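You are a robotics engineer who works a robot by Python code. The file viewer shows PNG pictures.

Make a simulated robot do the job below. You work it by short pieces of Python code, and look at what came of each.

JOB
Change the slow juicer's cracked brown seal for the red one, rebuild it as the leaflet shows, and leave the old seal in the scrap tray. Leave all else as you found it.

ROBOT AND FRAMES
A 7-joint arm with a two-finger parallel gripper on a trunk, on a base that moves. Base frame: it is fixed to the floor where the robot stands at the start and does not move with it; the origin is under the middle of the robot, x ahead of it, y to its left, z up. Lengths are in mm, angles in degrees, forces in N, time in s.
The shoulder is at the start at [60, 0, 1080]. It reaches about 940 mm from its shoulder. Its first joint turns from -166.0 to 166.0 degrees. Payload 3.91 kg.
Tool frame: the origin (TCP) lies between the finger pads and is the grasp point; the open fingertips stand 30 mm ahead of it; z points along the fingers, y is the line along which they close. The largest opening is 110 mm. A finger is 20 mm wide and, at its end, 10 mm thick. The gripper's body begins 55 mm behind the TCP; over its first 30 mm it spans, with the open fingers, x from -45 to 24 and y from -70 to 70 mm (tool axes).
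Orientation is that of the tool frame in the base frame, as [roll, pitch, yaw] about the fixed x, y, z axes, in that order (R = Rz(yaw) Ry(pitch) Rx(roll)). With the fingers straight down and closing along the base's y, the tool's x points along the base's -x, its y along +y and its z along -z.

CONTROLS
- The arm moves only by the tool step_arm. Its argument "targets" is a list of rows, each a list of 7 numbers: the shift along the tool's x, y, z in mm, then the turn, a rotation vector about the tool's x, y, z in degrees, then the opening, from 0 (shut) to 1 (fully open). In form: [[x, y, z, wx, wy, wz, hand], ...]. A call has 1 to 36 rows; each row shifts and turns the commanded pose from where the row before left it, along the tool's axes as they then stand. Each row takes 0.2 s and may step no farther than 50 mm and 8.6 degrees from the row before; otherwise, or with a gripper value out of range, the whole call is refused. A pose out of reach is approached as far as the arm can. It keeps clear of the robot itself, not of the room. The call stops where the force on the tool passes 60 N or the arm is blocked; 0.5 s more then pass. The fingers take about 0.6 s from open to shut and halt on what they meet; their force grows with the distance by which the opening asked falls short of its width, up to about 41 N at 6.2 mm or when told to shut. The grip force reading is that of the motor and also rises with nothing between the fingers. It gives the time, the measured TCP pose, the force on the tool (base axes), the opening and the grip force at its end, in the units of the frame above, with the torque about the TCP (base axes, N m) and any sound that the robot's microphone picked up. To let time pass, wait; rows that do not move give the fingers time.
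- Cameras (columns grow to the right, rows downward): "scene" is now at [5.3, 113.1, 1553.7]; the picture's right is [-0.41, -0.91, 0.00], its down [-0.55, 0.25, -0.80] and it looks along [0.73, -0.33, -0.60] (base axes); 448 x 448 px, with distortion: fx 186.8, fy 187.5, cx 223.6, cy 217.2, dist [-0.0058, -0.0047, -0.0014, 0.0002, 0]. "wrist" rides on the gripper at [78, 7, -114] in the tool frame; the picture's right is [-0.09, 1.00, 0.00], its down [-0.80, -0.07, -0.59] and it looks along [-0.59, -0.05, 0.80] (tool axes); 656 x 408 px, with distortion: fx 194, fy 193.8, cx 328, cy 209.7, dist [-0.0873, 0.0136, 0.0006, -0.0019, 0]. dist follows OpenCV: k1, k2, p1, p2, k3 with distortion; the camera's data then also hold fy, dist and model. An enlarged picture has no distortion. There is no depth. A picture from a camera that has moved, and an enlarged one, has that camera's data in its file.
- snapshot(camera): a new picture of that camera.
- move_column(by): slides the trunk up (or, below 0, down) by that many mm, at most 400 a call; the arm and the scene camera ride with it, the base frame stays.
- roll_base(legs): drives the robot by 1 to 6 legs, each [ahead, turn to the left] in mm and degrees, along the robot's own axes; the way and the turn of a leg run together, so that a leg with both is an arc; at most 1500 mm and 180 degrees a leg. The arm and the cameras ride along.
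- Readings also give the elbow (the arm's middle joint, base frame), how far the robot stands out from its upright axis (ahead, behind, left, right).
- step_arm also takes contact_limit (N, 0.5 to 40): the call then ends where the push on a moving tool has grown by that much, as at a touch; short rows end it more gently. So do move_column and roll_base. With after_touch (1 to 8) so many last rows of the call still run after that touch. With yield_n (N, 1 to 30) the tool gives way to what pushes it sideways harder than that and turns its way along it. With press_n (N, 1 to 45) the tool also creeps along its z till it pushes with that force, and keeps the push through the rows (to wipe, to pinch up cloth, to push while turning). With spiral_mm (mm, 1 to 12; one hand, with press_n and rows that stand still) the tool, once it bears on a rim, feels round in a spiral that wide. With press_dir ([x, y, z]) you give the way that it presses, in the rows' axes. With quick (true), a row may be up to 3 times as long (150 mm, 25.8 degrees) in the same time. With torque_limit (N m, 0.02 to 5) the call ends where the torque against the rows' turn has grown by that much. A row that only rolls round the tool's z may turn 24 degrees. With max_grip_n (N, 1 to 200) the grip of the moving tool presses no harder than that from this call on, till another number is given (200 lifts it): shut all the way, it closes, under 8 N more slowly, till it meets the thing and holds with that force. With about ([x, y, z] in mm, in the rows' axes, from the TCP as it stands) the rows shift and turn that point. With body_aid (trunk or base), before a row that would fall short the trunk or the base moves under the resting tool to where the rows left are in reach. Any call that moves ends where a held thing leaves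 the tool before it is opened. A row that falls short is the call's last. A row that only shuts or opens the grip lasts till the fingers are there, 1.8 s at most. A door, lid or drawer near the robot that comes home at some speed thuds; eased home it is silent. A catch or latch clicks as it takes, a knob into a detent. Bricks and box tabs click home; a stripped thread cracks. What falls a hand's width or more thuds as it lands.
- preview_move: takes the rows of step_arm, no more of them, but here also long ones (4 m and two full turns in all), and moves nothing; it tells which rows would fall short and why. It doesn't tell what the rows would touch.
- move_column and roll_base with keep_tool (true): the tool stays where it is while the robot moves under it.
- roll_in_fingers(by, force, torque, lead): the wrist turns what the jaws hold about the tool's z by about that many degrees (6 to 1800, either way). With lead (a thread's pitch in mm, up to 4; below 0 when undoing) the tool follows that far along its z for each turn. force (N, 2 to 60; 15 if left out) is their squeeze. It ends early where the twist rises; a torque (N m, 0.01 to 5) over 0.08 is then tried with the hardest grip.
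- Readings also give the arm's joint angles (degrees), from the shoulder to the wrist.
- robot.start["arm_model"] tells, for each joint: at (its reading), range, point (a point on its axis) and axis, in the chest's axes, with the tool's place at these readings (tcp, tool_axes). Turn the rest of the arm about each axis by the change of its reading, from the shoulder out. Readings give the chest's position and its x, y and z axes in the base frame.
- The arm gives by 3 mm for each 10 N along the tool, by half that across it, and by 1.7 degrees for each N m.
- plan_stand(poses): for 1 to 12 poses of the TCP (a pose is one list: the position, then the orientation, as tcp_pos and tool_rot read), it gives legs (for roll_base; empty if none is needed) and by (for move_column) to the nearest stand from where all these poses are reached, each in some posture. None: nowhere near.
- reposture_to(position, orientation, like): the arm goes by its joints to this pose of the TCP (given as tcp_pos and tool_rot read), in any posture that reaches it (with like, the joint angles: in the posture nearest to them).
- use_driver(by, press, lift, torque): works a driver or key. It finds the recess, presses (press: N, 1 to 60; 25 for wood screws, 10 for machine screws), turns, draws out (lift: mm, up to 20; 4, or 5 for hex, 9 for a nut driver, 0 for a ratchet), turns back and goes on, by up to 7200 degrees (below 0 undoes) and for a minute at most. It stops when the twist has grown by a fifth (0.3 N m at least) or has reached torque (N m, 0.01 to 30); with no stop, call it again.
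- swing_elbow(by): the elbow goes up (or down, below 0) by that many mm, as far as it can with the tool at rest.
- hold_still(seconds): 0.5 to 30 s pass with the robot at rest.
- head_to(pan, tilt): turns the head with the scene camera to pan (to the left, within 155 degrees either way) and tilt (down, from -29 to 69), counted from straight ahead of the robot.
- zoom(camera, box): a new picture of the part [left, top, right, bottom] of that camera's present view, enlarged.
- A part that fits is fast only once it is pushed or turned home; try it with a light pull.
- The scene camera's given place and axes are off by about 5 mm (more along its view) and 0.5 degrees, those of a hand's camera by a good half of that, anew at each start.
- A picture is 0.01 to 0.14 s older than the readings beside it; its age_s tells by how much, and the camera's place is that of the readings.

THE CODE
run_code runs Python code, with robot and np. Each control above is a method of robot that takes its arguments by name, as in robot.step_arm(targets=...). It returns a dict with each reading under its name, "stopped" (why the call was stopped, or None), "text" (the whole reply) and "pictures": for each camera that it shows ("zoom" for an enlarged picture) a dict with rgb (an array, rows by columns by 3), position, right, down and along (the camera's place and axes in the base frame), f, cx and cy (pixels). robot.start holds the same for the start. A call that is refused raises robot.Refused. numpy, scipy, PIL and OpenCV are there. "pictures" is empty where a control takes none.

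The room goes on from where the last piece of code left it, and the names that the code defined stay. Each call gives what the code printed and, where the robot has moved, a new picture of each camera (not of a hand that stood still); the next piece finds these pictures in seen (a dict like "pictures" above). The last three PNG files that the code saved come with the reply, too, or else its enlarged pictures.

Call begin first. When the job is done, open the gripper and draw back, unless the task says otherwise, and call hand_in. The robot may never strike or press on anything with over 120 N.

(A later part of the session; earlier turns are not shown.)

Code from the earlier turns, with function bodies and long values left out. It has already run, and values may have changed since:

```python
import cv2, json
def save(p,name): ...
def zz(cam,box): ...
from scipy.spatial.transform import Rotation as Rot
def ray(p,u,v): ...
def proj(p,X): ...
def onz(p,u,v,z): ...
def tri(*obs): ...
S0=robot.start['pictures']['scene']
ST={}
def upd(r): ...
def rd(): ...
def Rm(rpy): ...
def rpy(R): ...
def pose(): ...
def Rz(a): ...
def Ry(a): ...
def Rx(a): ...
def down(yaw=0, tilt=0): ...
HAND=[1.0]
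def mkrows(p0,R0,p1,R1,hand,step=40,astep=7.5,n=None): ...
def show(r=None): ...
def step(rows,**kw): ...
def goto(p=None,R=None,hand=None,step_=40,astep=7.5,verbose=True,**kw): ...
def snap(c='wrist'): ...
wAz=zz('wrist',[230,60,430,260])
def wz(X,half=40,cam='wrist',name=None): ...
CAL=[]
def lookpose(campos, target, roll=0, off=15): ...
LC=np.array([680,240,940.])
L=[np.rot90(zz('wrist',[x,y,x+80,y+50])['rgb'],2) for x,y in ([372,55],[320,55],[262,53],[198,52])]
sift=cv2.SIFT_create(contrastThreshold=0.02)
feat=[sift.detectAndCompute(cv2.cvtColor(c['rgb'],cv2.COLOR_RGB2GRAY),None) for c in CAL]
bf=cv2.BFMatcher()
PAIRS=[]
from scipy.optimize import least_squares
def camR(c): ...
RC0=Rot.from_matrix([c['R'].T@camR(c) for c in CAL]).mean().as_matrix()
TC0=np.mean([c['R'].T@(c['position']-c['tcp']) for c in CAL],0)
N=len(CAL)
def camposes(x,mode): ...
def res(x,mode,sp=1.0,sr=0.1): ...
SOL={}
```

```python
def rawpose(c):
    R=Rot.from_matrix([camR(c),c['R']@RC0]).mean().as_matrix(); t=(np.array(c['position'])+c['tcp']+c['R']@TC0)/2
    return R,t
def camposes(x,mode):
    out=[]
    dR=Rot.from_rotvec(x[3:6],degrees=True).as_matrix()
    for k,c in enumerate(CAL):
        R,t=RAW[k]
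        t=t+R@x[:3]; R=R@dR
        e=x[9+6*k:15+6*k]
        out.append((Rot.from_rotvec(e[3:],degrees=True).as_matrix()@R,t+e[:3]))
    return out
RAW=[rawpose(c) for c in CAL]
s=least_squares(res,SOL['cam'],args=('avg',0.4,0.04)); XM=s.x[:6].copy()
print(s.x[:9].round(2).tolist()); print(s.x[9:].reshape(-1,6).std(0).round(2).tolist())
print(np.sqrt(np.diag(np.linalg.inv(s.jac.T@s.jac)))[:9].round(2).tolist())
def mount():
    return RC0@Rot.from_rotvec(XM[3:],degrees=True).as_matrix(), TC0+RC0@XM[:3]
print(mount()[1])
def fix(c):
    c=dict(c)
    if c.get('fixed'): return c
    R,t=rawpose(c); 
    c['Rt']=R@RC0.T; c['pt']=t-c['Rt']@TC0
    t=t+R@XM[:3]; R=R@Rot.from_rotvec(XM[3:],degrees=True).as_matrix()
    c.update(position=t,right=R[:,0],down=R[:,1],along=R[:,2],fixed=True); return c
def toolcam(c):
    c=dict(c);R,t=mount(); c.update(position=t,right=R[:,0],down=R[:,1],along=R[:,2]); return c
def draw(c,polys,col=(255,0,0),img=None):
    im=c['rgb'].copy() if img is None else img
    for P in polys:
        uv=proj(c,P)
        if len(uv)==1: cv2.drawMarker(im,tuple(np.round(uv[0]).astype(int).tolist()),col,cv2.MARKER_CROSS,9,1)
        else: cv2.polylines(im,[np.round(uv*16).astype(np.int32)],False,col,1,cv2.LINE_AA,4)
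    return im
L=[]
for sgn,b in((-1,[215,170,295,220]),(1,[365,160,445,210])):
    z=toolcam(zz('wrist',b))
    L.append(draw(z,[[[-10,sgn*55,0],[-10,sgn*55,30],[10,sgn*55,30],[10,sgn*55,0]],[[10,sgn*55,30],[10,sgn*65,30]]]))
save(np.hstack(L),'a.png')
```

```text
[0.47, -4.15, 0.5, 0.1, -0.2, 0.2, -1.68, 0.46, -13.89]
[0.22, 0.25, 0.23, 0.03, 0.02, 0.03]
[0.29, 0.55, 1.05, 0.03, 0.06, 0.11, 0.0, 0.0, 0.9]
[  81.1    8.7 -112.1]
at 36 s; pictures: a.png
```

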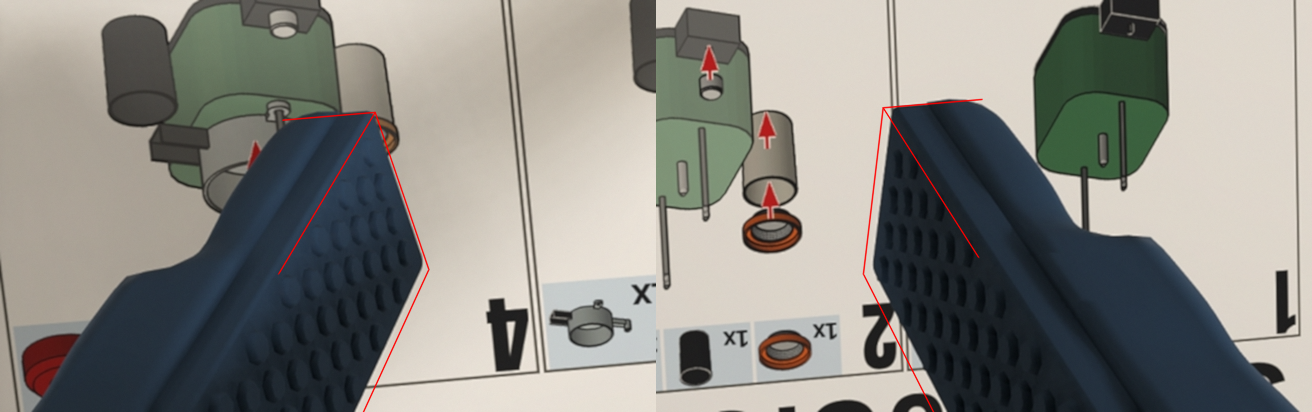

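```python
def W(X=None,half=40,name=None,box=None):
    if X is None and box is None:
        r=robot.snapshot(camera='wrist'); upd({k:v for k,v in r.items() if k in('tcp_pos','tool_rot')}); z=r['pictures']['wrist']; z['tcp'],z['R']=pose()
    elif box is not None:
        r=robot.zoom(camera='wrist',box=box); upd({k:v for k,v in r.items() if k in('tcp_pos','tool_rot')}); z=r['pictures']['zoom']; z['tcp'],z['R']=pose()
    else: z=wz(X,half)
    z=fix(z)
    if name: save(z,name)
    return z
r=goto([420,0,1300],down(0,10)); rd()
t1=W(); t1z=W(box=[128,0,528,248],name='a.png')
r=goto([420,-220,1300],down(0,10)); rd()
t2=W(); t2z=W(box=[128,0,528,248],name='b.png')
for P in ([[720,-180,1260,180,0,180],[650,-212,1330,180,0,180]],[[930,90,880,180,0,180]],[[720,-180,1260,180,0,180],[650,-212,1330,180,0,180],[420,-100,880,180,0,180],[930,90,880,180,0,180]]):
    print(robot.plan_stand(poses=P)['text'])
print(ST['stands out'])
```

```text
tcp [420.5, 1.2, 1297.3] rot [179.8, 10.0, 179.9] F [0.7, 0.8, -0.2] T [-0.01, 0.03, 0.02] gap 109.9 gf 0.0 stop None snd None
tcp [420.8, -222.2, 1299.9] rot [179.7, 10.0, 179.9] F [-0.2, -0.5, -0.7] T [-0.03, 0.01, -0.02] gap 109.9 gf 0.0 stop None snd None
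legs: [[225.0, 0.0]]
by: 0.0
legs: [[300.0, 0.0]]
by: 0.0
legs: [[0.0, 26.6], [335.4, 0.0], [0.0, -11.6]]
by: 0.0
[455.0, 250.0, 258.0, 290.0]
at 41 s; pictures: scene, wrist, a.png, b.png
```

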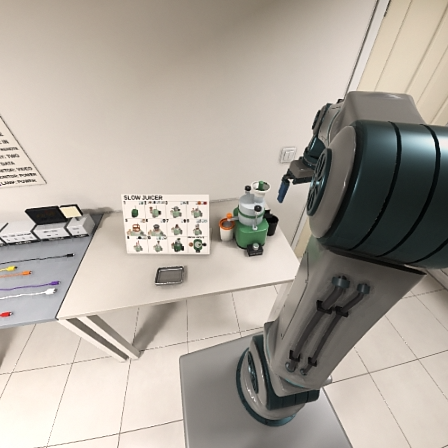

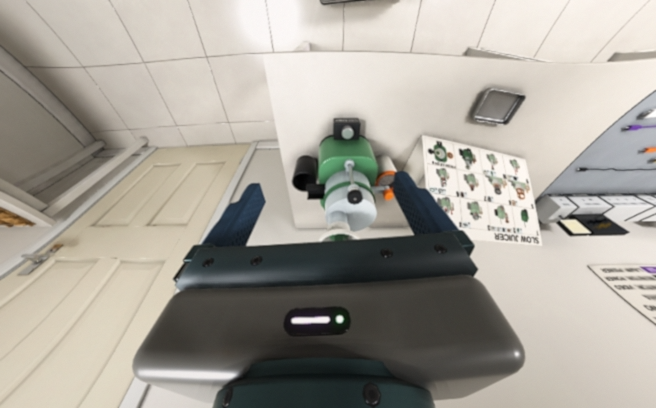

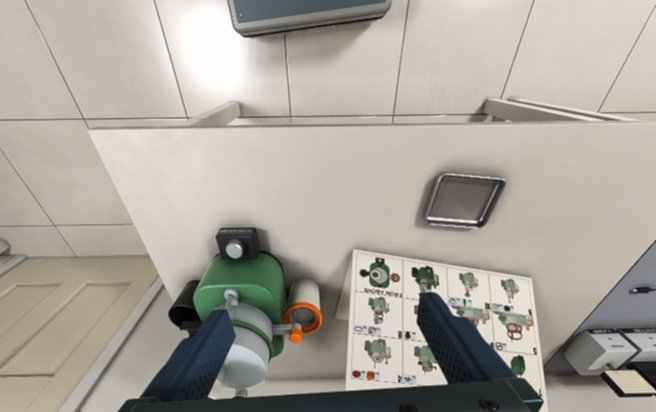

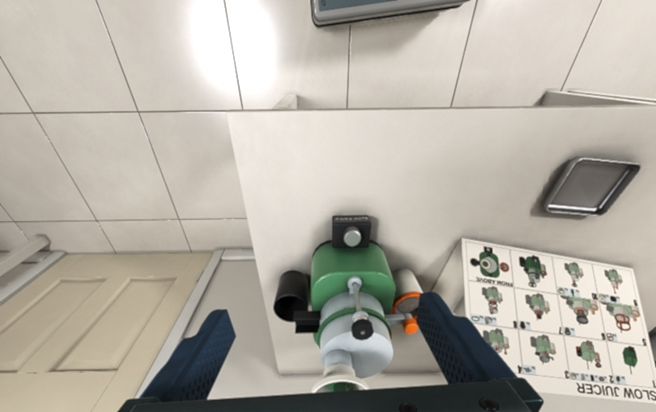

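```python
c,e=tri((t1z,89,129),(t2z,226,112)); print('corner',c,e)
print('leaflet corner',tri((t1z,353,250),(t2z,462,238)))
ZT=c[2]
for u,v in[(200,127),(400,124),(640,122)]: print(onz(t1z,u,v,ZT))
print('far corner',onz(t2z,277,373,ZT))
print('tray',[onz(t1z,u,v,ZT+15) for u,v in[(437,172),(508,176),(484,227),(423,222)]])
print('base corner',tri((t1z,240,35),(t2z,315,25)))
print('leaflet',onz(t1z,353,250,ZT),onz(t1z,533,277,ZT),onz(t1z,336,319,ZT))
r=upd(robot.head_to(pan=0,tilt=69)); sP=snap('scene'); save(sP,'a.png')
print(sP['position'])
```

```text
corner [ 360.6 -356.   842.2] [0.9, 0.9]
leaflet corner (array([594. ,  53.2, 859.2]), [0.3, 0.3])
[ 373.8 -182.2  842.2]
[399.9 132.1 842.2]
[433.7 514.1 842.2]
far corner [1001.4 -417.9  842.2]
tray [array([468.8, 198.9, 857.2]), array([486.9, 323.5, 857.2]), array([573.7, 310.8, 857.2]), array([551.8, 189.1, 857.2])]
base corner (array([ 246.9, -209.1,  179. ]), [1.5, 1.5])
leaflet [603.   54.6 842.2] [712.4 472.8 842.2] [790.9   6.7 842.2]
[ -19.4  150.1 1591.7]
at 42 s; pictures: scene, wrist, a.png
```

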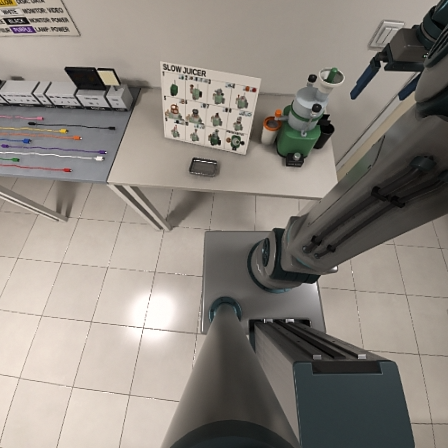

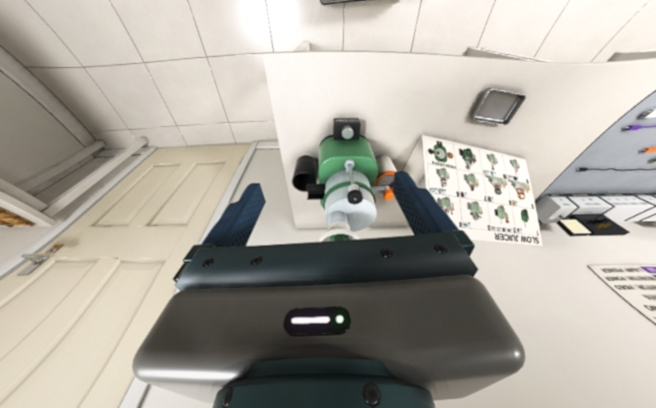

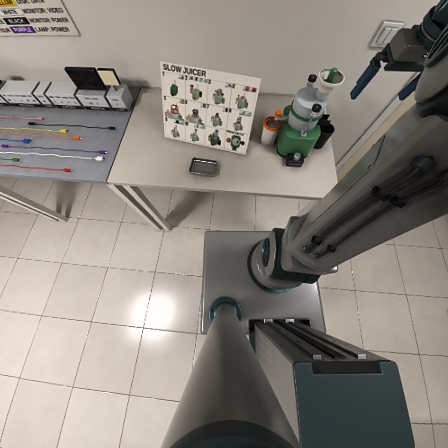

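```python
for z in(800,850,870,900,920):
    print(z,onz(sP,205,231,z),onz(sP,274,265,z),onz(sP,225,312,z),onz(sP,201,334,z),onz(sP,300,231,z), onz(S0,162,397,z-77))
save(zz('scene',[190,200,340,350]),'a.png')
```

```text
800 [221.8 232.6 800. ] [ 75.6 -58.5 800. ] [-99.1 144.7 800. ] [-172.1  233.   800. ] [ 222.  -187.6  800. ] [204.8 244.3 723. ]
850 [206.5 227.4 850. ] [ 69.6 -45.4 850. ] [-94.1 145.  850. ] [-162.5  227.8  850. ] [ 206.8 -166.2  850. ] [192.8 236.4 773. ]
870 [200.5 225.3 870. ] [ 67.2 -40.1 870. ] [-92.1 145.2 870. ] [-158.6  225.7  870. ] [ 200.7 -157.7  870. ] [188.  233.2 793. ]
900 [191.3 222.2 900. ] [ 63.6 -32.2 900. ] [-89.1 145.4 900. ] [-152.8  222.6  900. ] [ 191.5 -144.9  900. ] [180.8 228.5 823. ]
920 [185.2 220.1 920. ] [ 61.2 -26.9 920. ] [-87.  145.5 920. ] [-149.   220.5  920. ] [ 185.4 -136.4  920. ] [176.  225.3 843. ]
at 42 s; pictures: a.png
```

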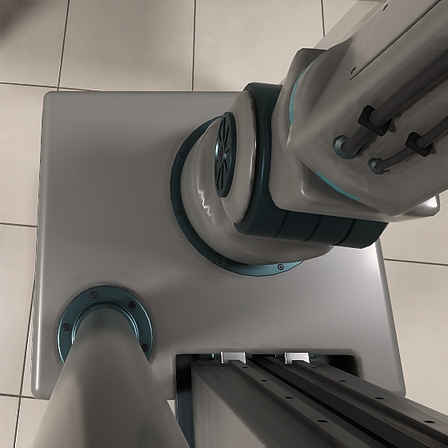

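```python
r=goto([430,-60,1130],down(0,-45)); rd()
b1=W(); b1z=W(box=[128,0,528,248],name='a.png'); print(ST['chest position'],ST['joint angles'])
```

```text
tcp [428.7, -61.9, 1132.1] rot [-179.9, -45.2, -179.9] F [-0.4, -0.8, 1.1] T [0.0, -0.01, -0.01] gap 109.9 gf 0.0 stop None snd None
[-0.8, -0.2, 1159.9] [-8.9, 31.6, -21.1, 99.5, 1.1, 95.0, -14.2]
at 45 s; pictures: scene, wrist, a.png
```

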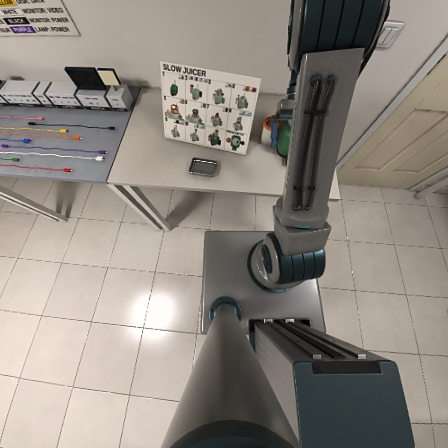

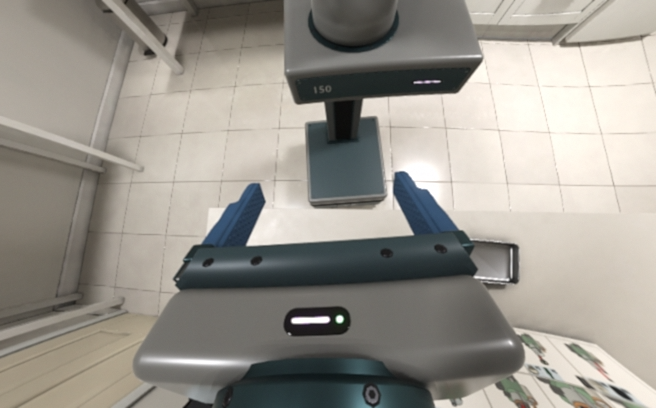

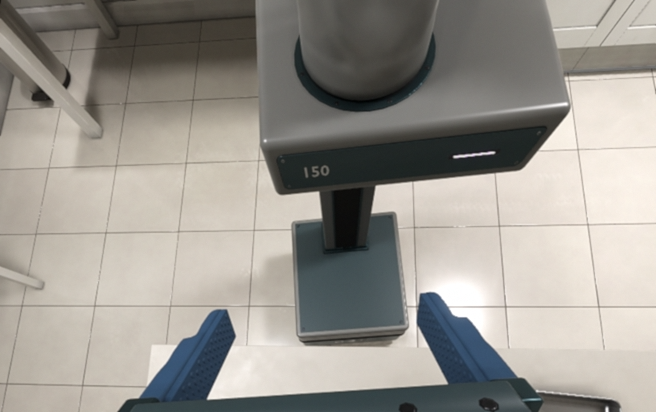

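```python
X,e=tri((sP,205,231),(b1z,570,103)); print(X,e)
def onx(p,u,v,x):
    o,d=ray(p,u,v); return o+d*(x-o[0])/d[0]
print(onx(b1z,524,169,X[0]),onx(b1z,280,194,X[0]),onx(b1z,262,143,X[0]))
print([onz(b1z,u,v,850) for u,v in[(151,345),(400,347),(650,350)]])
```

```text
[161.7 212.7 999.4] [1.1, 1.1]
[161.7 224.1 907.9] [ 161.7 -123.3  908.9] [ 161.7 -125.3  993.8]
[array([ 360.7, -356.3,  850. ]), array([393.1,  39.3, 850. ]), array([423.4, 391.1, 850. ])]
at 45 s; pictures: none, as the robot has not moved
```

```python
print('leaflet top right',tri((wAz,481,238),(t1z,346,390),(t2z,472,396)))
goto([400,-40,1300],down(0,10))
r=upd(robot.roll_base(legs=[[180,-4.5]])); print(r['text'])
upd(robot.head_to(pan=-10,tilt=48))
```

```text
leaflet top right (array([ 739.2,   14.3, 1120.1]), [1.3, 13.2, 14.4])
tcp [400.1, -38.0, 1299.8] rot [179.8, 10.1, -179.9] F [-0.5, 0.0, 0.5] T [0.02, 0.01, 0.02] gap 109.9 gf 0.1 stop None snd None
time_s: 48.5
tcp_pos: [577.6, -75.6, 1299.2]
tool_rot: [180.0, 10.0, 175.6]
force: [0.4, -0.8, 0.1]
wrist_torque: [0.06, -0.05, -0.01]
finger_gap: 109.9
finger_force: 0.0
joint angles: [-14.8, -12.9, -18.0, 114.7, -3.7, 67.7, -2.1]
elbow: [193.9, -31.7, 1539.8]
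trunk travel left (down, up): [-605.0, 5.0]
robot x, y, heading: [180.9, -6.4, -4.6]
stands out: [434.0, 250.0, 258.0, 258.0]
chest position: [181.2, -7.1, 1159.1]
chest axes: [[0.9969, -0.0784, 0.0002], [0.0784, 0.9969, -0.0001], [-0.0002, 0.0001, 1.0]]
head pan, tilt: [0.1, 68.8]
at 50 s; pictures: scene, wrist
```

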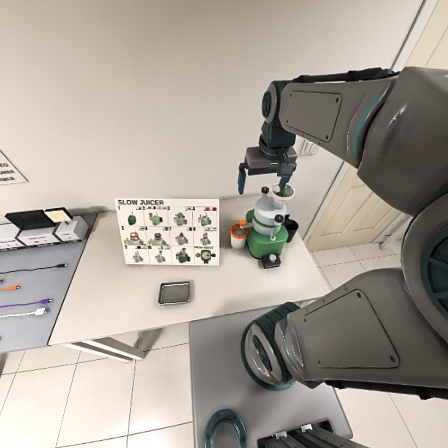

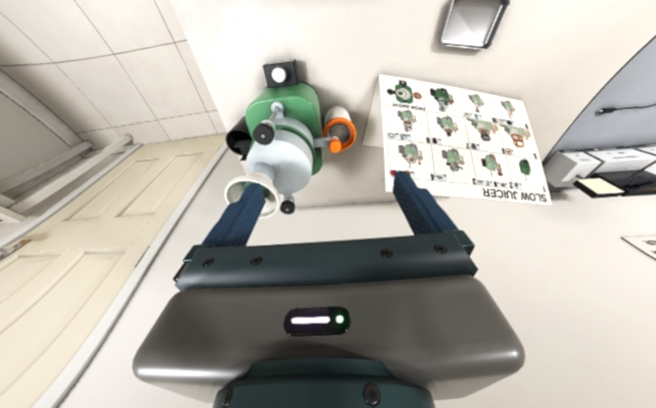

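```python
s0=W(box=[200,40,560,264])
r=goto([780,-40,1320],down(0,15)); rd()
s1=W(); s1z=W(box=[200,0,520,200],name='a.png')
r=goto([880,40,1300],down(0,20)); rd()
s2=W(); s2z=W(box=[168,0,488,200],name='b.png'); save(s0,'c.png')
print(ST['joint angles'],ST['elbow'])
```

```text
tcp [780.3, -42.1, 1320.2] rot [-179.9, 14.8, 180.0] F [-0.2, -0.4, 0.4] T [-0.05, 0.01, 0.01] gap 109.9 gf 0.0 stop None snd None
tcp [880.7, 40.2, 1300.6] rot [-180.0, 20.0, 179.9] F [0.0, 0.6, -0.3] T [-0.01, -0.04, -0.01] gap 109.9 gf 0.0 stop None snd None
[-18.2, 29.9, -14.6, 63.4, 6.9, 67.5, 0.9] [459.4, 31.1, 1471.6]
at 54 s; pictures: scene, wrist, a.png, b.png, c.png
```

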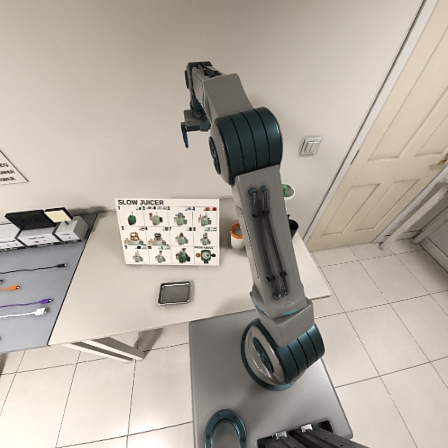

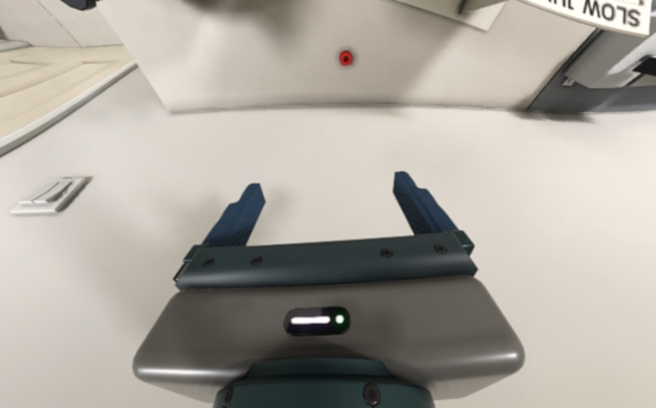

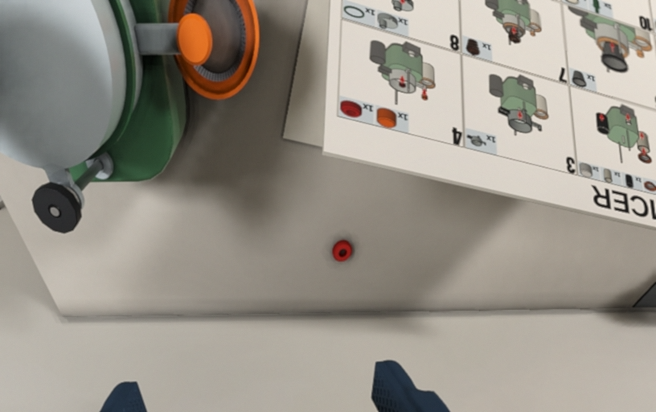

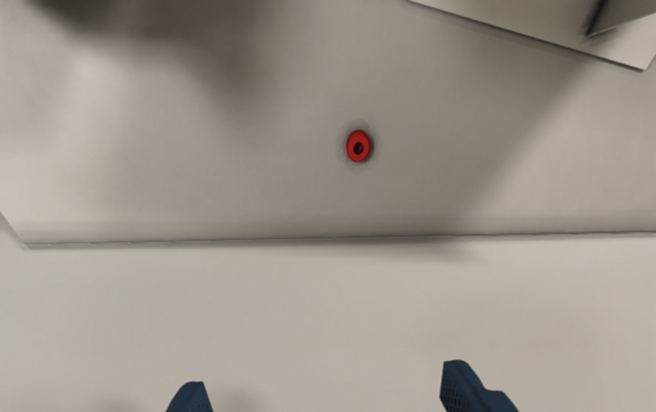

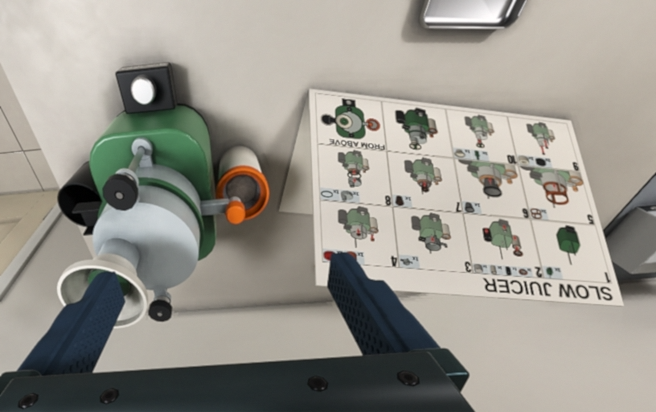

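```python
print('seal',tri((s1z,342.5,252),(s2z,358.5,147)))
print('leaflet TR',tri((s1z,323,153),(s0,316,285)))
LTR=tri((s1z,323,153),(s0,316,285))[0]
print('leaflet TL',onz(s0,623,305,LTR[2]))
print('foot',onz(s1z,283,139,851),onz(s2z,643,70,851))
print('wall',onz(s2z,25,244,850),onz(s2z,640,233,850))
print('rear nut',tri((s1z,55,211),(s0,160,313)))
print('cap',tri((s1z,195,39),(s0,236,214)))
sz=W([930,70,865],14,'a.png')
```

```text
seal (array([927.6,  92.7, 855.8]), [0.3, 0.3])
leaflet TR (array([ 740.3,   13.7, 1112.9]), [0.3, 0.3])
leaflet TL [ 850.1  418.9 1112.9]
foot [781.1   3.  851. ] [891.3 407.6 851. ]
wall [ 997.2 -407.6  850. ] [1079.8  527.   850. ]
rear nut (array([ 757.5, -190.7, 1108.2]), [0.0, 0.0])
cap (array([ 684.2,  -72.6, 1013.2]), [0.5, 0.5])
at 54 s; pictures: a.png
```

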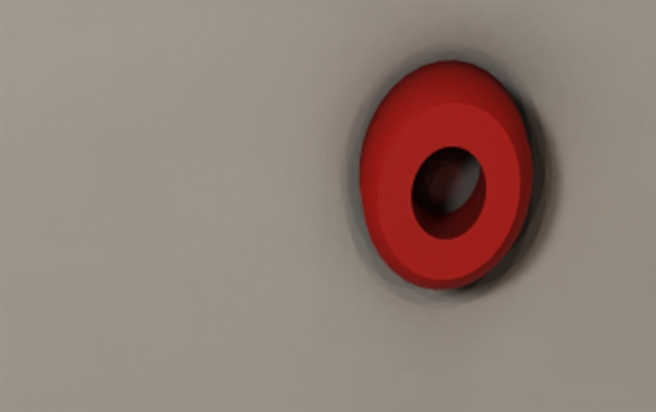

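```python
SEAL=np.array([927.6,92.7,856])
r=goto([620,-20,1330],down(0,5))
r=upd(robot.roll_base(legs=[[0,22],[115,0],[0,-15]],contact_limit=15)); print(r['text'])
```

```text
tcp [617.8, -20.7, 1328.8] rot [179.9, 5.1, -179.8] F [-0.4, 1.1, -0.2] T [-0.05, 0.02, -0.02] gap 109.9 gf 0.1 stop None snd None
time_s: 64.0
tcp_pos: [726.8, 65.7, 1328.3]
tool_rot: [-180.0, 4.9, -173.0]
force: [-0.2, 0.3, -0.4]
wrist_torque: [0.02, 0.0, 0.01]
finger_gap: 109.9
finger_force: 0.1
joint angles: [-19.0, -4.7, -14.8, 102.1, -1.2, 77.4, -0.2]
elbow: [359.6, 23.5, 1543.6]
trunk travel left (down, up): [-605.0, 5.0]
robot x, y, heading: [291.1, 28.4, 2.4]
stands out: [478.0, 250.0, 258.0, 258.0]
chest position: [291.6, 27.0, 1159.8]
chest axes: [[0.9991, 0.0413, 0.0], [-0.0413, 0.9991, 0.0], [0.0, 0.0, 1.0]]
head pan, tilt: [-10.0, 47.9]
at 64 s; pictures: scene, wrist
```

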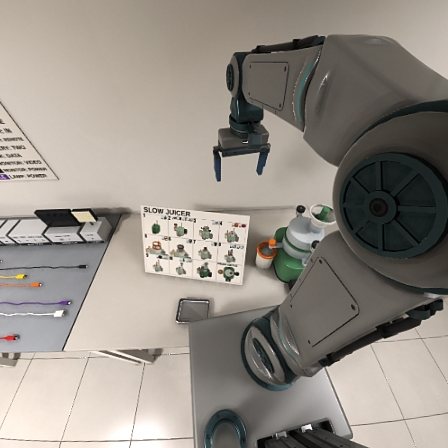

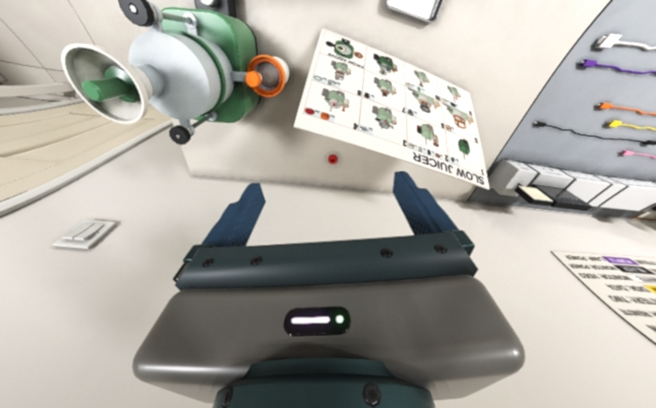

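```python
r=goto([927,93,1250],down(10,0),hand=0.55)
r=goto([927,93,1080],down(10,0),step_=25); rd()
a1=W(); a1z=W(SEAL,25,'a.png')
print(ST['elbow'],ST['chest position'],ST['joint angles'])
upd(robot.head_to(pan=10,tilt=40)); save(zz('scene',[140,100,340,300]),'b.png')
```

```text
tcp [929.6, 92.9, 1249.9] rot [-179.7, 0.0, -170.1] F [-0.1, -0.1, 0.9] T [-0.06, -0.02, 0.0] gap 61.2 gf 0.1 stop None snd None
tcp [924.5, 95.2, 1080.3] rot [179.7, 0.2, -170.0] F [0.0, 0.2, -0.1] T [-0.01, -0.03, 0.01] gap 61.2 gf 0.0 stop None snd None
[608.0, 88.6, 1436.5] [291.6, 27.0, 1159.8] [-11.8, 37.7, -12.0, 85.0, 9.0, 58.1, -10.0]
at 69 s; pictures: scene, wrist, a.png, b.png
```

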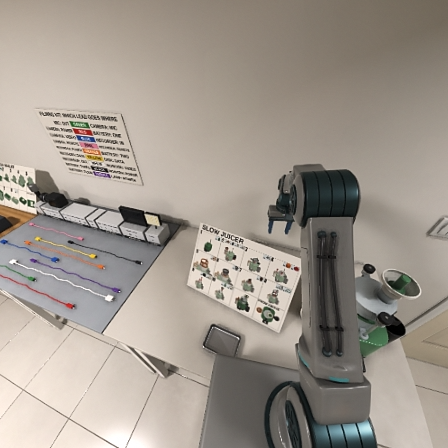

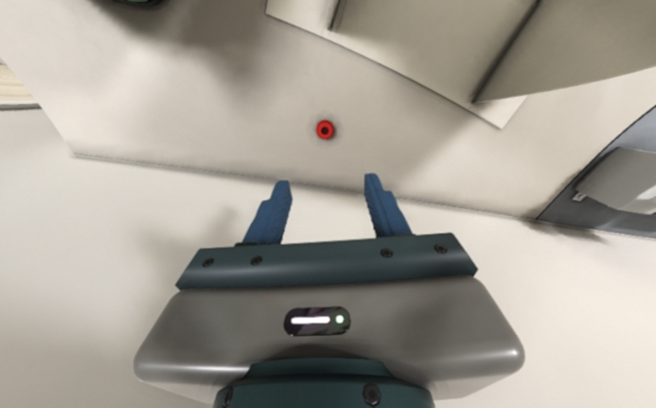

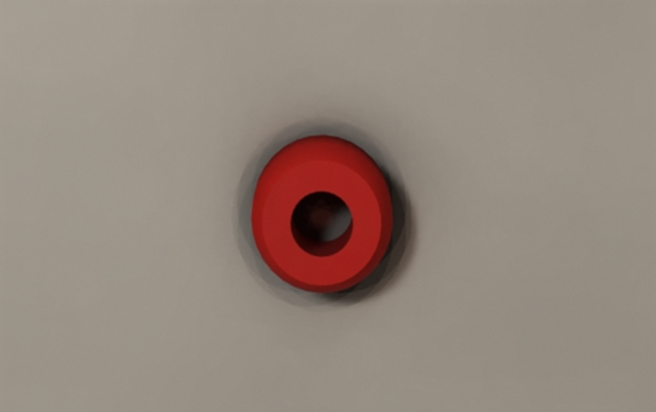

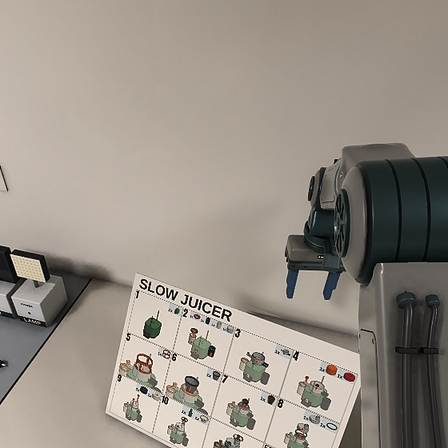

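```python
print(tri((sz,449,193),(a1z,322,224),(s1z,342.5,252.5)))
X=onz(a1z,322,224,857); print(X, np.linalg.norm(onz(a1z,291,224,857)-onz(a1z,353,224,857)), np.linalg.norm(onz(a1z,251,214,851)-onz(a1z,392,214,851)))
rd(); p0,R0=pose(); acc=np.zeros(3)
for d in ([0,0,10],[0,0,10],[5,0,0],[0,5,0],[-5,0,0],[0,-5,0],[0,0,10],[0,0,10]):
    r=step([[*d,0,0,0,HAND[0]]]); a=pose()[0]; acc+=R0@np.array(d); rd(); b=pose()[0]; z=W()
    print(a-p0-acc,b-p0-acc,z['tcp']-p0-acc,z['pt']-p0-acc,ST['tool_rot'])
```

```text
(array([926.3,  91.9, 860.7]), [1.0, 0.9, 0.5])
[926.2  92.  857. ] 13.164200527458384 30.359109112817613
[ 0.4 -0.5  1.2] [-0.  -0.5  0.7] [-0.  -0.5  0.7] [-0.6  0.2  0.7] [179.7, 0.2, -170.0]
[-0.2 -0.2  1.2] [-0.2 -0.3  1.3] [-0.2 -0.3  1.3] [-1.  -1.   1.1] [179.7, 0.2, -170.0]
[-1.4 -0.5 -0.6] [-1.  -0.5 -0.8] [-1.  -0.5 -0.8] [-1.1 -1.3 -0.8] [179.7, 0.2, -170.0]
[-0.4 -0.5 -0.5] [-0.4 -0.8 -0.4] [-0.4 -0.8 -0.4] [-0.8 -0.8  0.1] [179.7, 0.2, -170.0]
[ 0.  -0.8  0.1] [-0.2 -0.9  0.3] [-0.2 -0.9  0.3] [-0.6 -0.8  0.2] [179.7, 0.2, -170.0]
[-1.5 -2.9  0.6] [-1.5 -2.4  0.6] [-1.5 -2.4  0.6] [-1.6 -2.2  0.3] [179.6, 0.2, -170.0]
[-0.6 -2.1  0.9] [-0.4 -2.1  0.6] [-0.4 -2.1  0.6] [-0.2 -2.  -0. ] [179.6, 0.2, -170.0]
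[ 0.2 -1.1  0.1] [ 0.1 -1.1  0.2] [ 0.1 -1.1  0.2] [ 0.  -1.3 -0.5] [179.6, 0.2, -170.0]
at 78 s; pictures: scene, wrist
```

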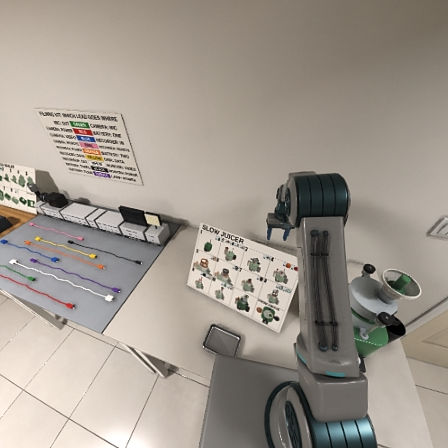

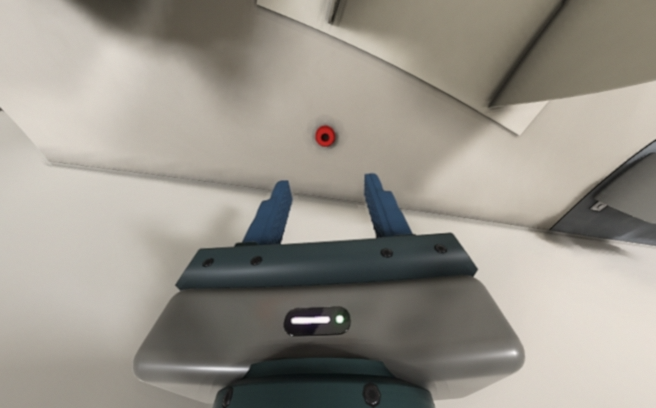

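```python
def est():
    """settled pose, mean of tool reading and camera reading"""
    rd(); z=W(); return z['pt'],z['Rt'],z
def fine(p,R,tol=0.6,n=3,hand=None,verbose=True,**kw):
    p=np.array(p,float)
    if hand is not None: HAND[0]=hand
    for i in range(n+1):
        p0,R0,z=est()
        e=np.linalg.norm(p-p0); a=np.degrees(Rot.from_matrix(R0.T@R).magnitude())
        if (e<tol and a<0.25) or i==n: break
        rows=mkrows(p0,R0,p,R,HAND[0],30,7.5)
        for k in range(0,len(rows),36):
            r=step(rows[k:k+36],**kw)
            if r['stopped']: print('STOP',r['stopped']); show(r); return z
    if verbose: print('at',p0,'err',p0-p,'ang %.2f'%a,'F',ST['force'],'gap',ST['finger_gap'])
    return z
z=fine([926.2,92,960],down(10,0),n=1)
print(ST['elbow'],ST['chest position'])
a2z=W(SEAL,25,'a.png')
save(zz('scene',[180,150,380,350]),'b.png')
```

```text
at [925.4  91.9 960.6] err [-0.8 -0.1  0.6] ang 0.19 F [-0.4, 0.5, -1.0] gap 61.2
[651.7, 93.6, 1386.9] [291.6, 27.1, 1159.5]
at 80 s; pictures: scene, wrist, a.png, b.png
```

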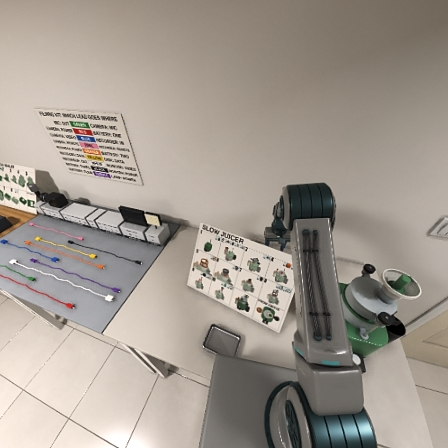

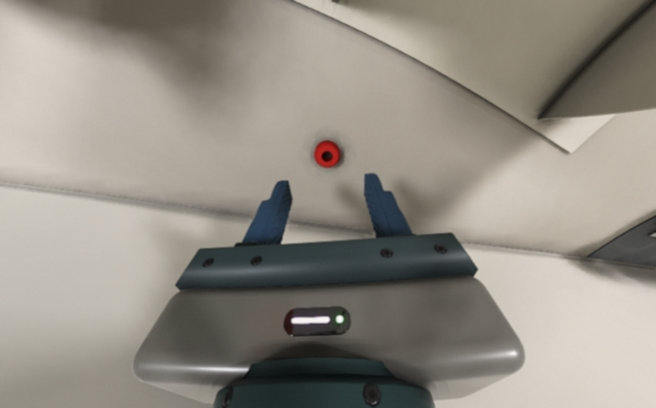

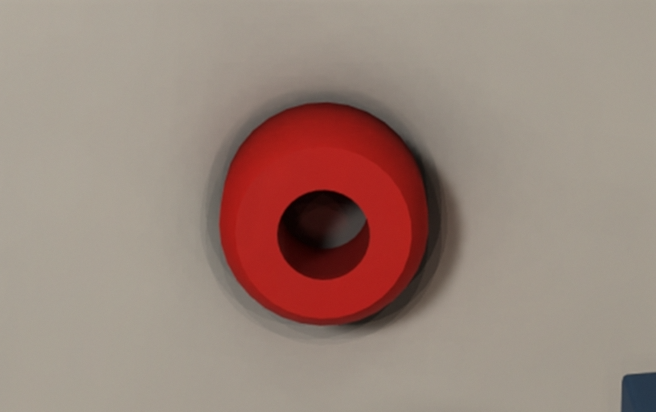

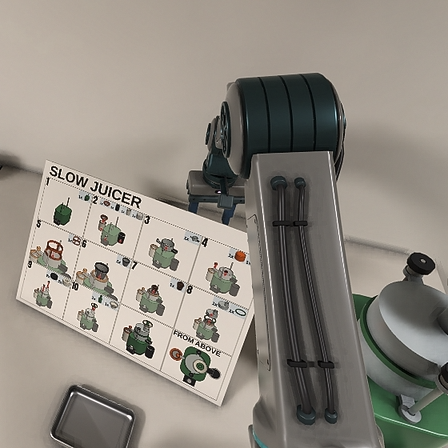

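```python
print(tri((sz,449,193),(a1z,322,224),(a2z,323.5,235)))
X=onz(a2z,323.5,235,860);print(X)
z=fine([X[0],X[1],890],down(10,0),n=2,contact_limit=8)
r=step([[0,0,2,0,0,0,HAND[0]]]*12,contact_limit=3); show(r); print(r['text'])
p,R,z=est(); print(p,ST['force'])
a3z=W(SEAL,30,'a.png')
```

```text
(array([926. ,  92.1, 860.2]), [1.3, 0.5, 0.8])
[925.2  91.8 860. ]
at [925.2  91.9 890.2] err [0.  0.1 0.2] ang 0.19 F [-0.3, -0.8, -0.1] gap 61.2
tcp [926.7, 91.8, 879.5] rot [-180.0, 0.0, -169.9] F [-0.4, 0.1, -0.1] T [-0.01, 0.0, 0.04] gap 60.7 gf 0.1 stop stopped in row 7: the force on the tool changed by as much as was asked; the commanded pose now lies on the row's line, as far along as the tool got snd None
time_s: 86.7
tcp_pos: [926.7, 91.8, 879.5]
tool_rot: [-180.0, 0.0, -169.9]
force: [-0.4, 0.1, -0.1]
wrist_torque: [-0.01, 0.0, 0.04]
finger_gap: 60.7
finger_force: 0.1
joint angles: [-9.9, 56.4, -9.3, 86.9, 12.7, 37.8, -13.2]
elbow: [682.1, 96.0, 1337.5]
joints allow a turn about the tool's z of: [220.0, -210.0]
trunk travel left (down, up): [-605.0, 5.0]
robot x, y, heading: [291.1, 28.4, 2.4]
stands out: [687.0, 250.0, 258.0, 258.0]
chest position: [291.6, 27.0, 1159.4]
chest axes: [[0.9991, 0.0423, 0.0], [-0.0423, 0.9991, -0.0001], [0.0, 0.0001, 1.0]]
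head pan, tilt: [9.9, 40.0]
stopped in row 7: the force on the tool changed by as much as was asked; the commanded pose now lies on the row's line, as far along as the tool got
[923.6  92.1 879.7] [0.1, -0.2, -0.7]
at 87 s; pictures: scene, wrist, a.png
```

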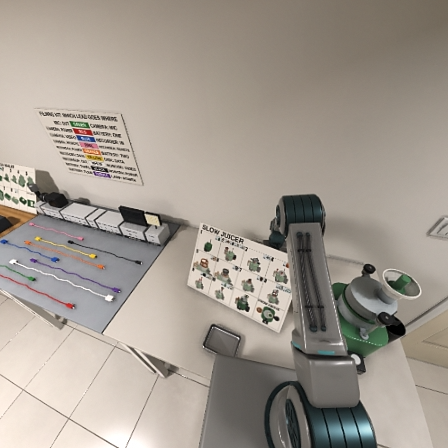

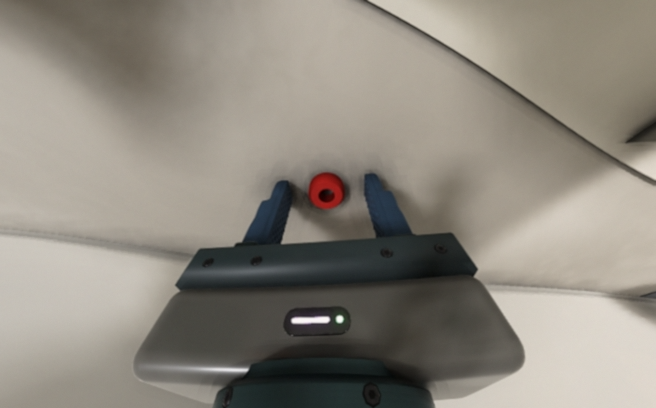

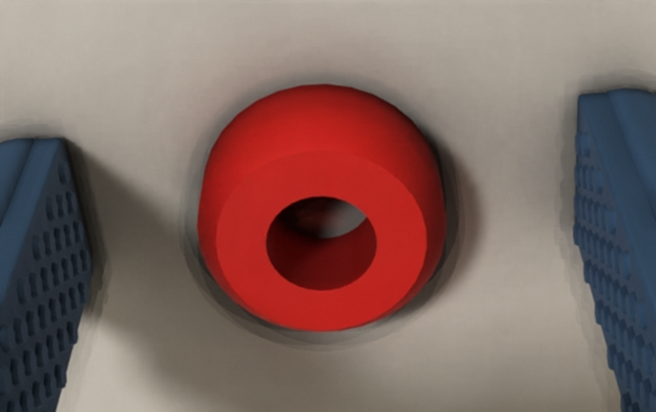

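```python
ZT=850
def circ(c,r,n=72,z=None):
    t=np.linspace(0,2*np.pi,n+1); return np.c_[c[0]+r*np.cos(t),c[1]+r*np.sin(t),np.full(n+1,c[2] if z is None else z)]
print(tri((a1z,322,224),(a2z,323.5,235),(a3z,321.5,244)), a3z['tcp'],a3z['pt'])
for zt in(860,862,864): print(onz(a3z,321.5,244,zt),onz(a2z,323.5,235,zt),onz(a1z,322,224,zt))
X=onz(a3z,321.5,244,863)
z=fine([X[0],X[1],881.5],down(10,0),n=2,contact_limit=6)
HAND[0]=0; r=step([[0,0,0,0,0,0,0]]*2,max_grip_n=15); r=rd(); show(r)
r=step([[0,0,-10,0,0,0,0]]*3); show(r)
a4z=W(box=[278,160,378,222],name='a.png')
```

```text
(array([925.6,  92. , 859.3]), [0.1, 0.2, 0.2]) [923.7  92.5 879.5] [923.6  92.1 879.7]
[925.2  92.2 860. ] [925.2  91.8 860. ] [925.5  91.9 860. ]
[923.9  92.1 862. ] [924.4  91.8 862. ] [925.   91.9 862. ]
[922.7  92.  864. ] [923.7  91.7 864. ] [924.5  91.9 864. ]
at [924.5  92.1 881. ] err [ 1.2 -0.  -0.5] ang 0.17 F [-0.1, -0.3, -0.1] gap 61.0
tcp [925.9, 93.9, 881.1] rot [-180.0, -0.1, -170.3] F [-0.5, -0.6, 0.4] T [0.02, -0.02, 0.0] gap 28.4 gf 12.5 stop None snd None
tcp [924.3, 92.7, 910.8] rot [-180.0, -0.1, -170.3] F [0.7, 0.6, -0.9] T [0.0, -0.01, 0.01] gap 28.4 gf 11.7 stop None snd None
at 95 s; pictures: scene, wrist, a.png
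```

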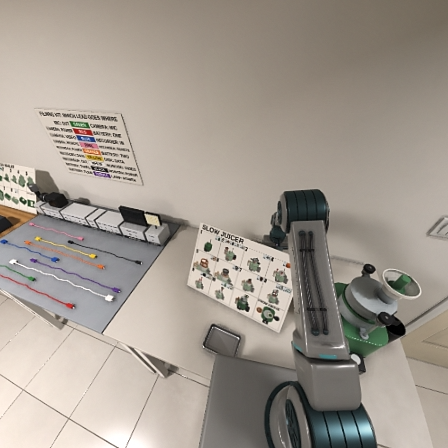

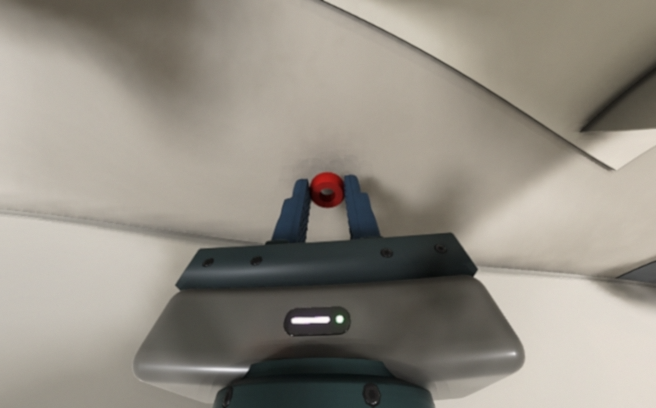

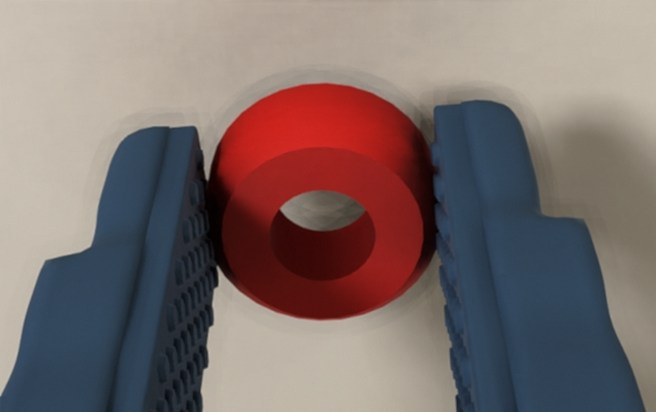

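```python
r=goto([925,93,1290],down(10,0),step_=30)
r=goto([700,40,1330],down(0,0))
r=upd(robot.roll_base(legs=[[0,15],[-200,0],[0,-22]],contact_limit=15)); print(r['text'])
upd(robot.head_to(pan=-10,tilt=48))
```

```text
tcp [924.7, 91.7, 1291.8] rot [-179.9, 0.0, -169.6] F [-0.2, 0.5, -0.2] T [-0.01, -0.05, -0.02] gap 28.4 gf 11.8 stop None snd None
tcp [700.6, 41.3, 1329.9] rot [179.9, -0.2, 179.9] F [0.3, 0.1, -0.4] T [-0.03, 0.01, -0.02] gap 28.4 gf 12.0 stop None snd None
time_s: 109.5
tcp_pos: [506.8, -69.6, 1331.6]
tool_rot: [179.9, -0.1, 172.3]
force: [-0.3, -0.9, 0.0]
wrist_torque: [0.0, 0.0, 0.02]
finger_gap: 28.4
finger_force: 11.8
joint angles: [-14.0, -6.3, -13.1, 103.2, -1.3, 83.1, 4.0]
elbow: [154.1, -46.2, 1543.0]
trunk travel left (down, up): [-605.0, 5.0]
robot x, y, heading: [101.3, -35.5, -4.9]
stands out: [455.0, 253.0, 258.0, 258.0]
chest position: [100.1, -32.0, 1160.2]
chest axes: [[0.9965, -0.0838, 0.0], [0.0838, 0.9965, 0.0], [0.0, 0.0, 1.0]]
head pan, tilt: [9.9, 40.0]
at 111 s; pictures: scene, wrist
```

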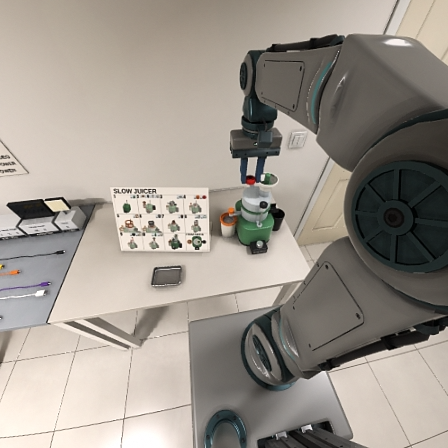

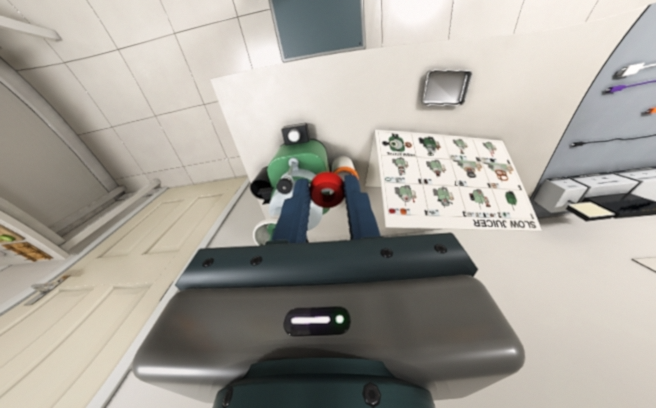

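```python
YAW=-5
def opn(mm): return float(min(1,max(0,mm/110)))
r=goto([450,-120,1200],down(YAW))
r=goto([445,-290,1050],down(YAW))
print(ST['joint angles'])
z=fine([445,-290,892],down(YAW),n=1); print(ST['joint angles'])
r=step([[0,0,1.5,0,0,0,0]]*12,contact_limit=3); show(r)
p,R,z=est(); print(p); b1z=W(box=[278,160,378,222],name='a.png')
```

```text
tcp [449.8, -121.2, 1199.9] rot [179.8, 0.1, 174.6] F [-0.3, 0.2, -0.6] T [0.02, -0.01, -0.02] gap 28.4 gf 12.0 stop None snd None
tcp [446.6, -289.1, 1049.1] rot [-180.0, -0.2, 175.3] F [0.3, 0.7, 0.1] T [-0.01, 0.01, -0.01] gap 28.4 gf 12.2 stop None snd None
[10.7, 18.6, -29.4, 127.0, 14.6, 37.7, -50.5]
at [ 445.2 -289.6  892.4] err [0.2 0.4 0.4] ang 0.33 F [0.0, -0.3, -0.1] gap 28.4
[27.2, 39.6, -10.8, 128.7, 29.9, 13.8, -64.7]
tcp [446.1, -291.2, 882.2] rot [-179.9, 0.1, 175.2] F [0.2, -0.5, 0.7] T [-0.02, 0.03, 0.01] gap 28.4 gf 12.5 stop stopped in row 10: the force on the tool changed by as much as was asked; the commanded pose now lies on the row's line, as far along as the tool got snd None
[ 443.7 -290.6  881.1]
at 119 s; pictures: scene, wrist, a.png
```

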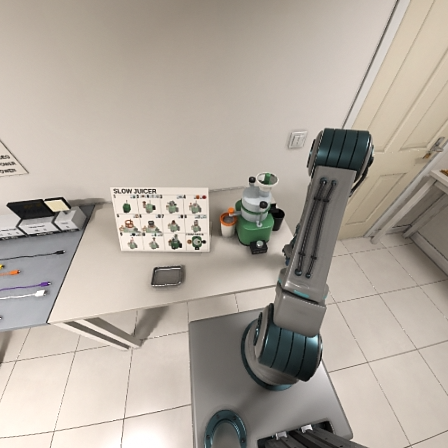

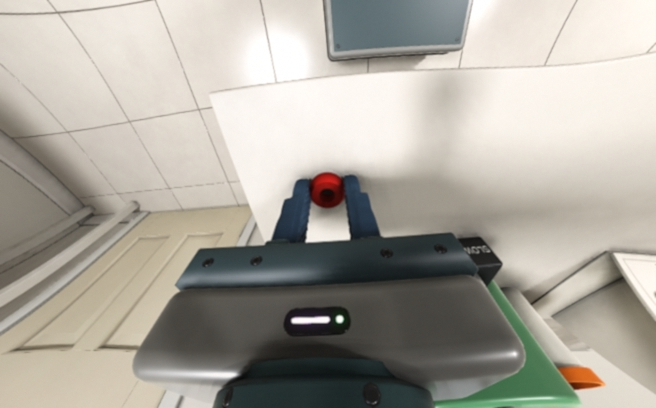

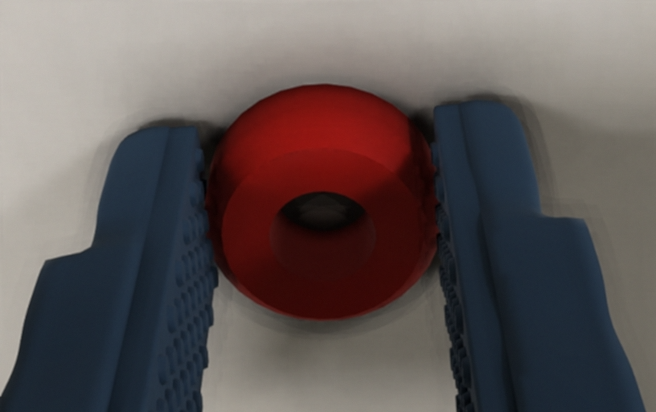

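```python
HAND[0]=opn(55); r=step([[0,0,0,0,0,0,HAND[0]]]*2)
r=step([[0,0,-15,0,0,0,HAND[0]]]*4); rd()
c1z=W([444,-290,860],22,name='a.png')
r=goto([445,-290,1050],down(YAW))
r=goto([450,-150,1100],down(YAW))
FI=[]
for h in(1.0,0.6,0.2):
    HAND[0]=h; step([[0,0,0,0,0,0,h]]*2); rd(); g=ST['finger_gap']
    c=toolcam(snap()); 
    row=[]
    for sgn in(-1,1):
        u,v=proj(c,[0,sgn*g/2,28])[0]
        z=toolcam(zz('wrist',[float(u-28),float(v-17.4),float(u+28),float(v+17.4)])); row.append(z)
    FI.append((g,row))
save(np.vstack([np.hstack([draw(z,[[[-10,sgn*g/2,10],[-10,sgn*g/2,30],[10,sgn*g/2,30],[10,sgn*g/2,10]]]) for z,sgn in zip(row,(-1,1))]) for g,row in FI]),'b.png')
print([g for g,_ in FI])
```

```text
tcp [444.0, -291.1, 1051.1] rot [-179.9, -0.1, 174.7] F [0.1, 0.2, -0.5] T [0.01, 0.03, 0.03] gap 55.0 gf 0.0 stop None snd None
tcp [450.1, -148.7, 1097.2] rot [-179.9, 0.2, 175.2] F [-0.4, -0.1, -0.3] T [-0.03, 0.01, 0.01] gap 55.0 gf 0.1 stop None snd None
[109.6, 70.6, 21.8]
at 134 s; pictures: scene, wrist, a.png, b.png
```

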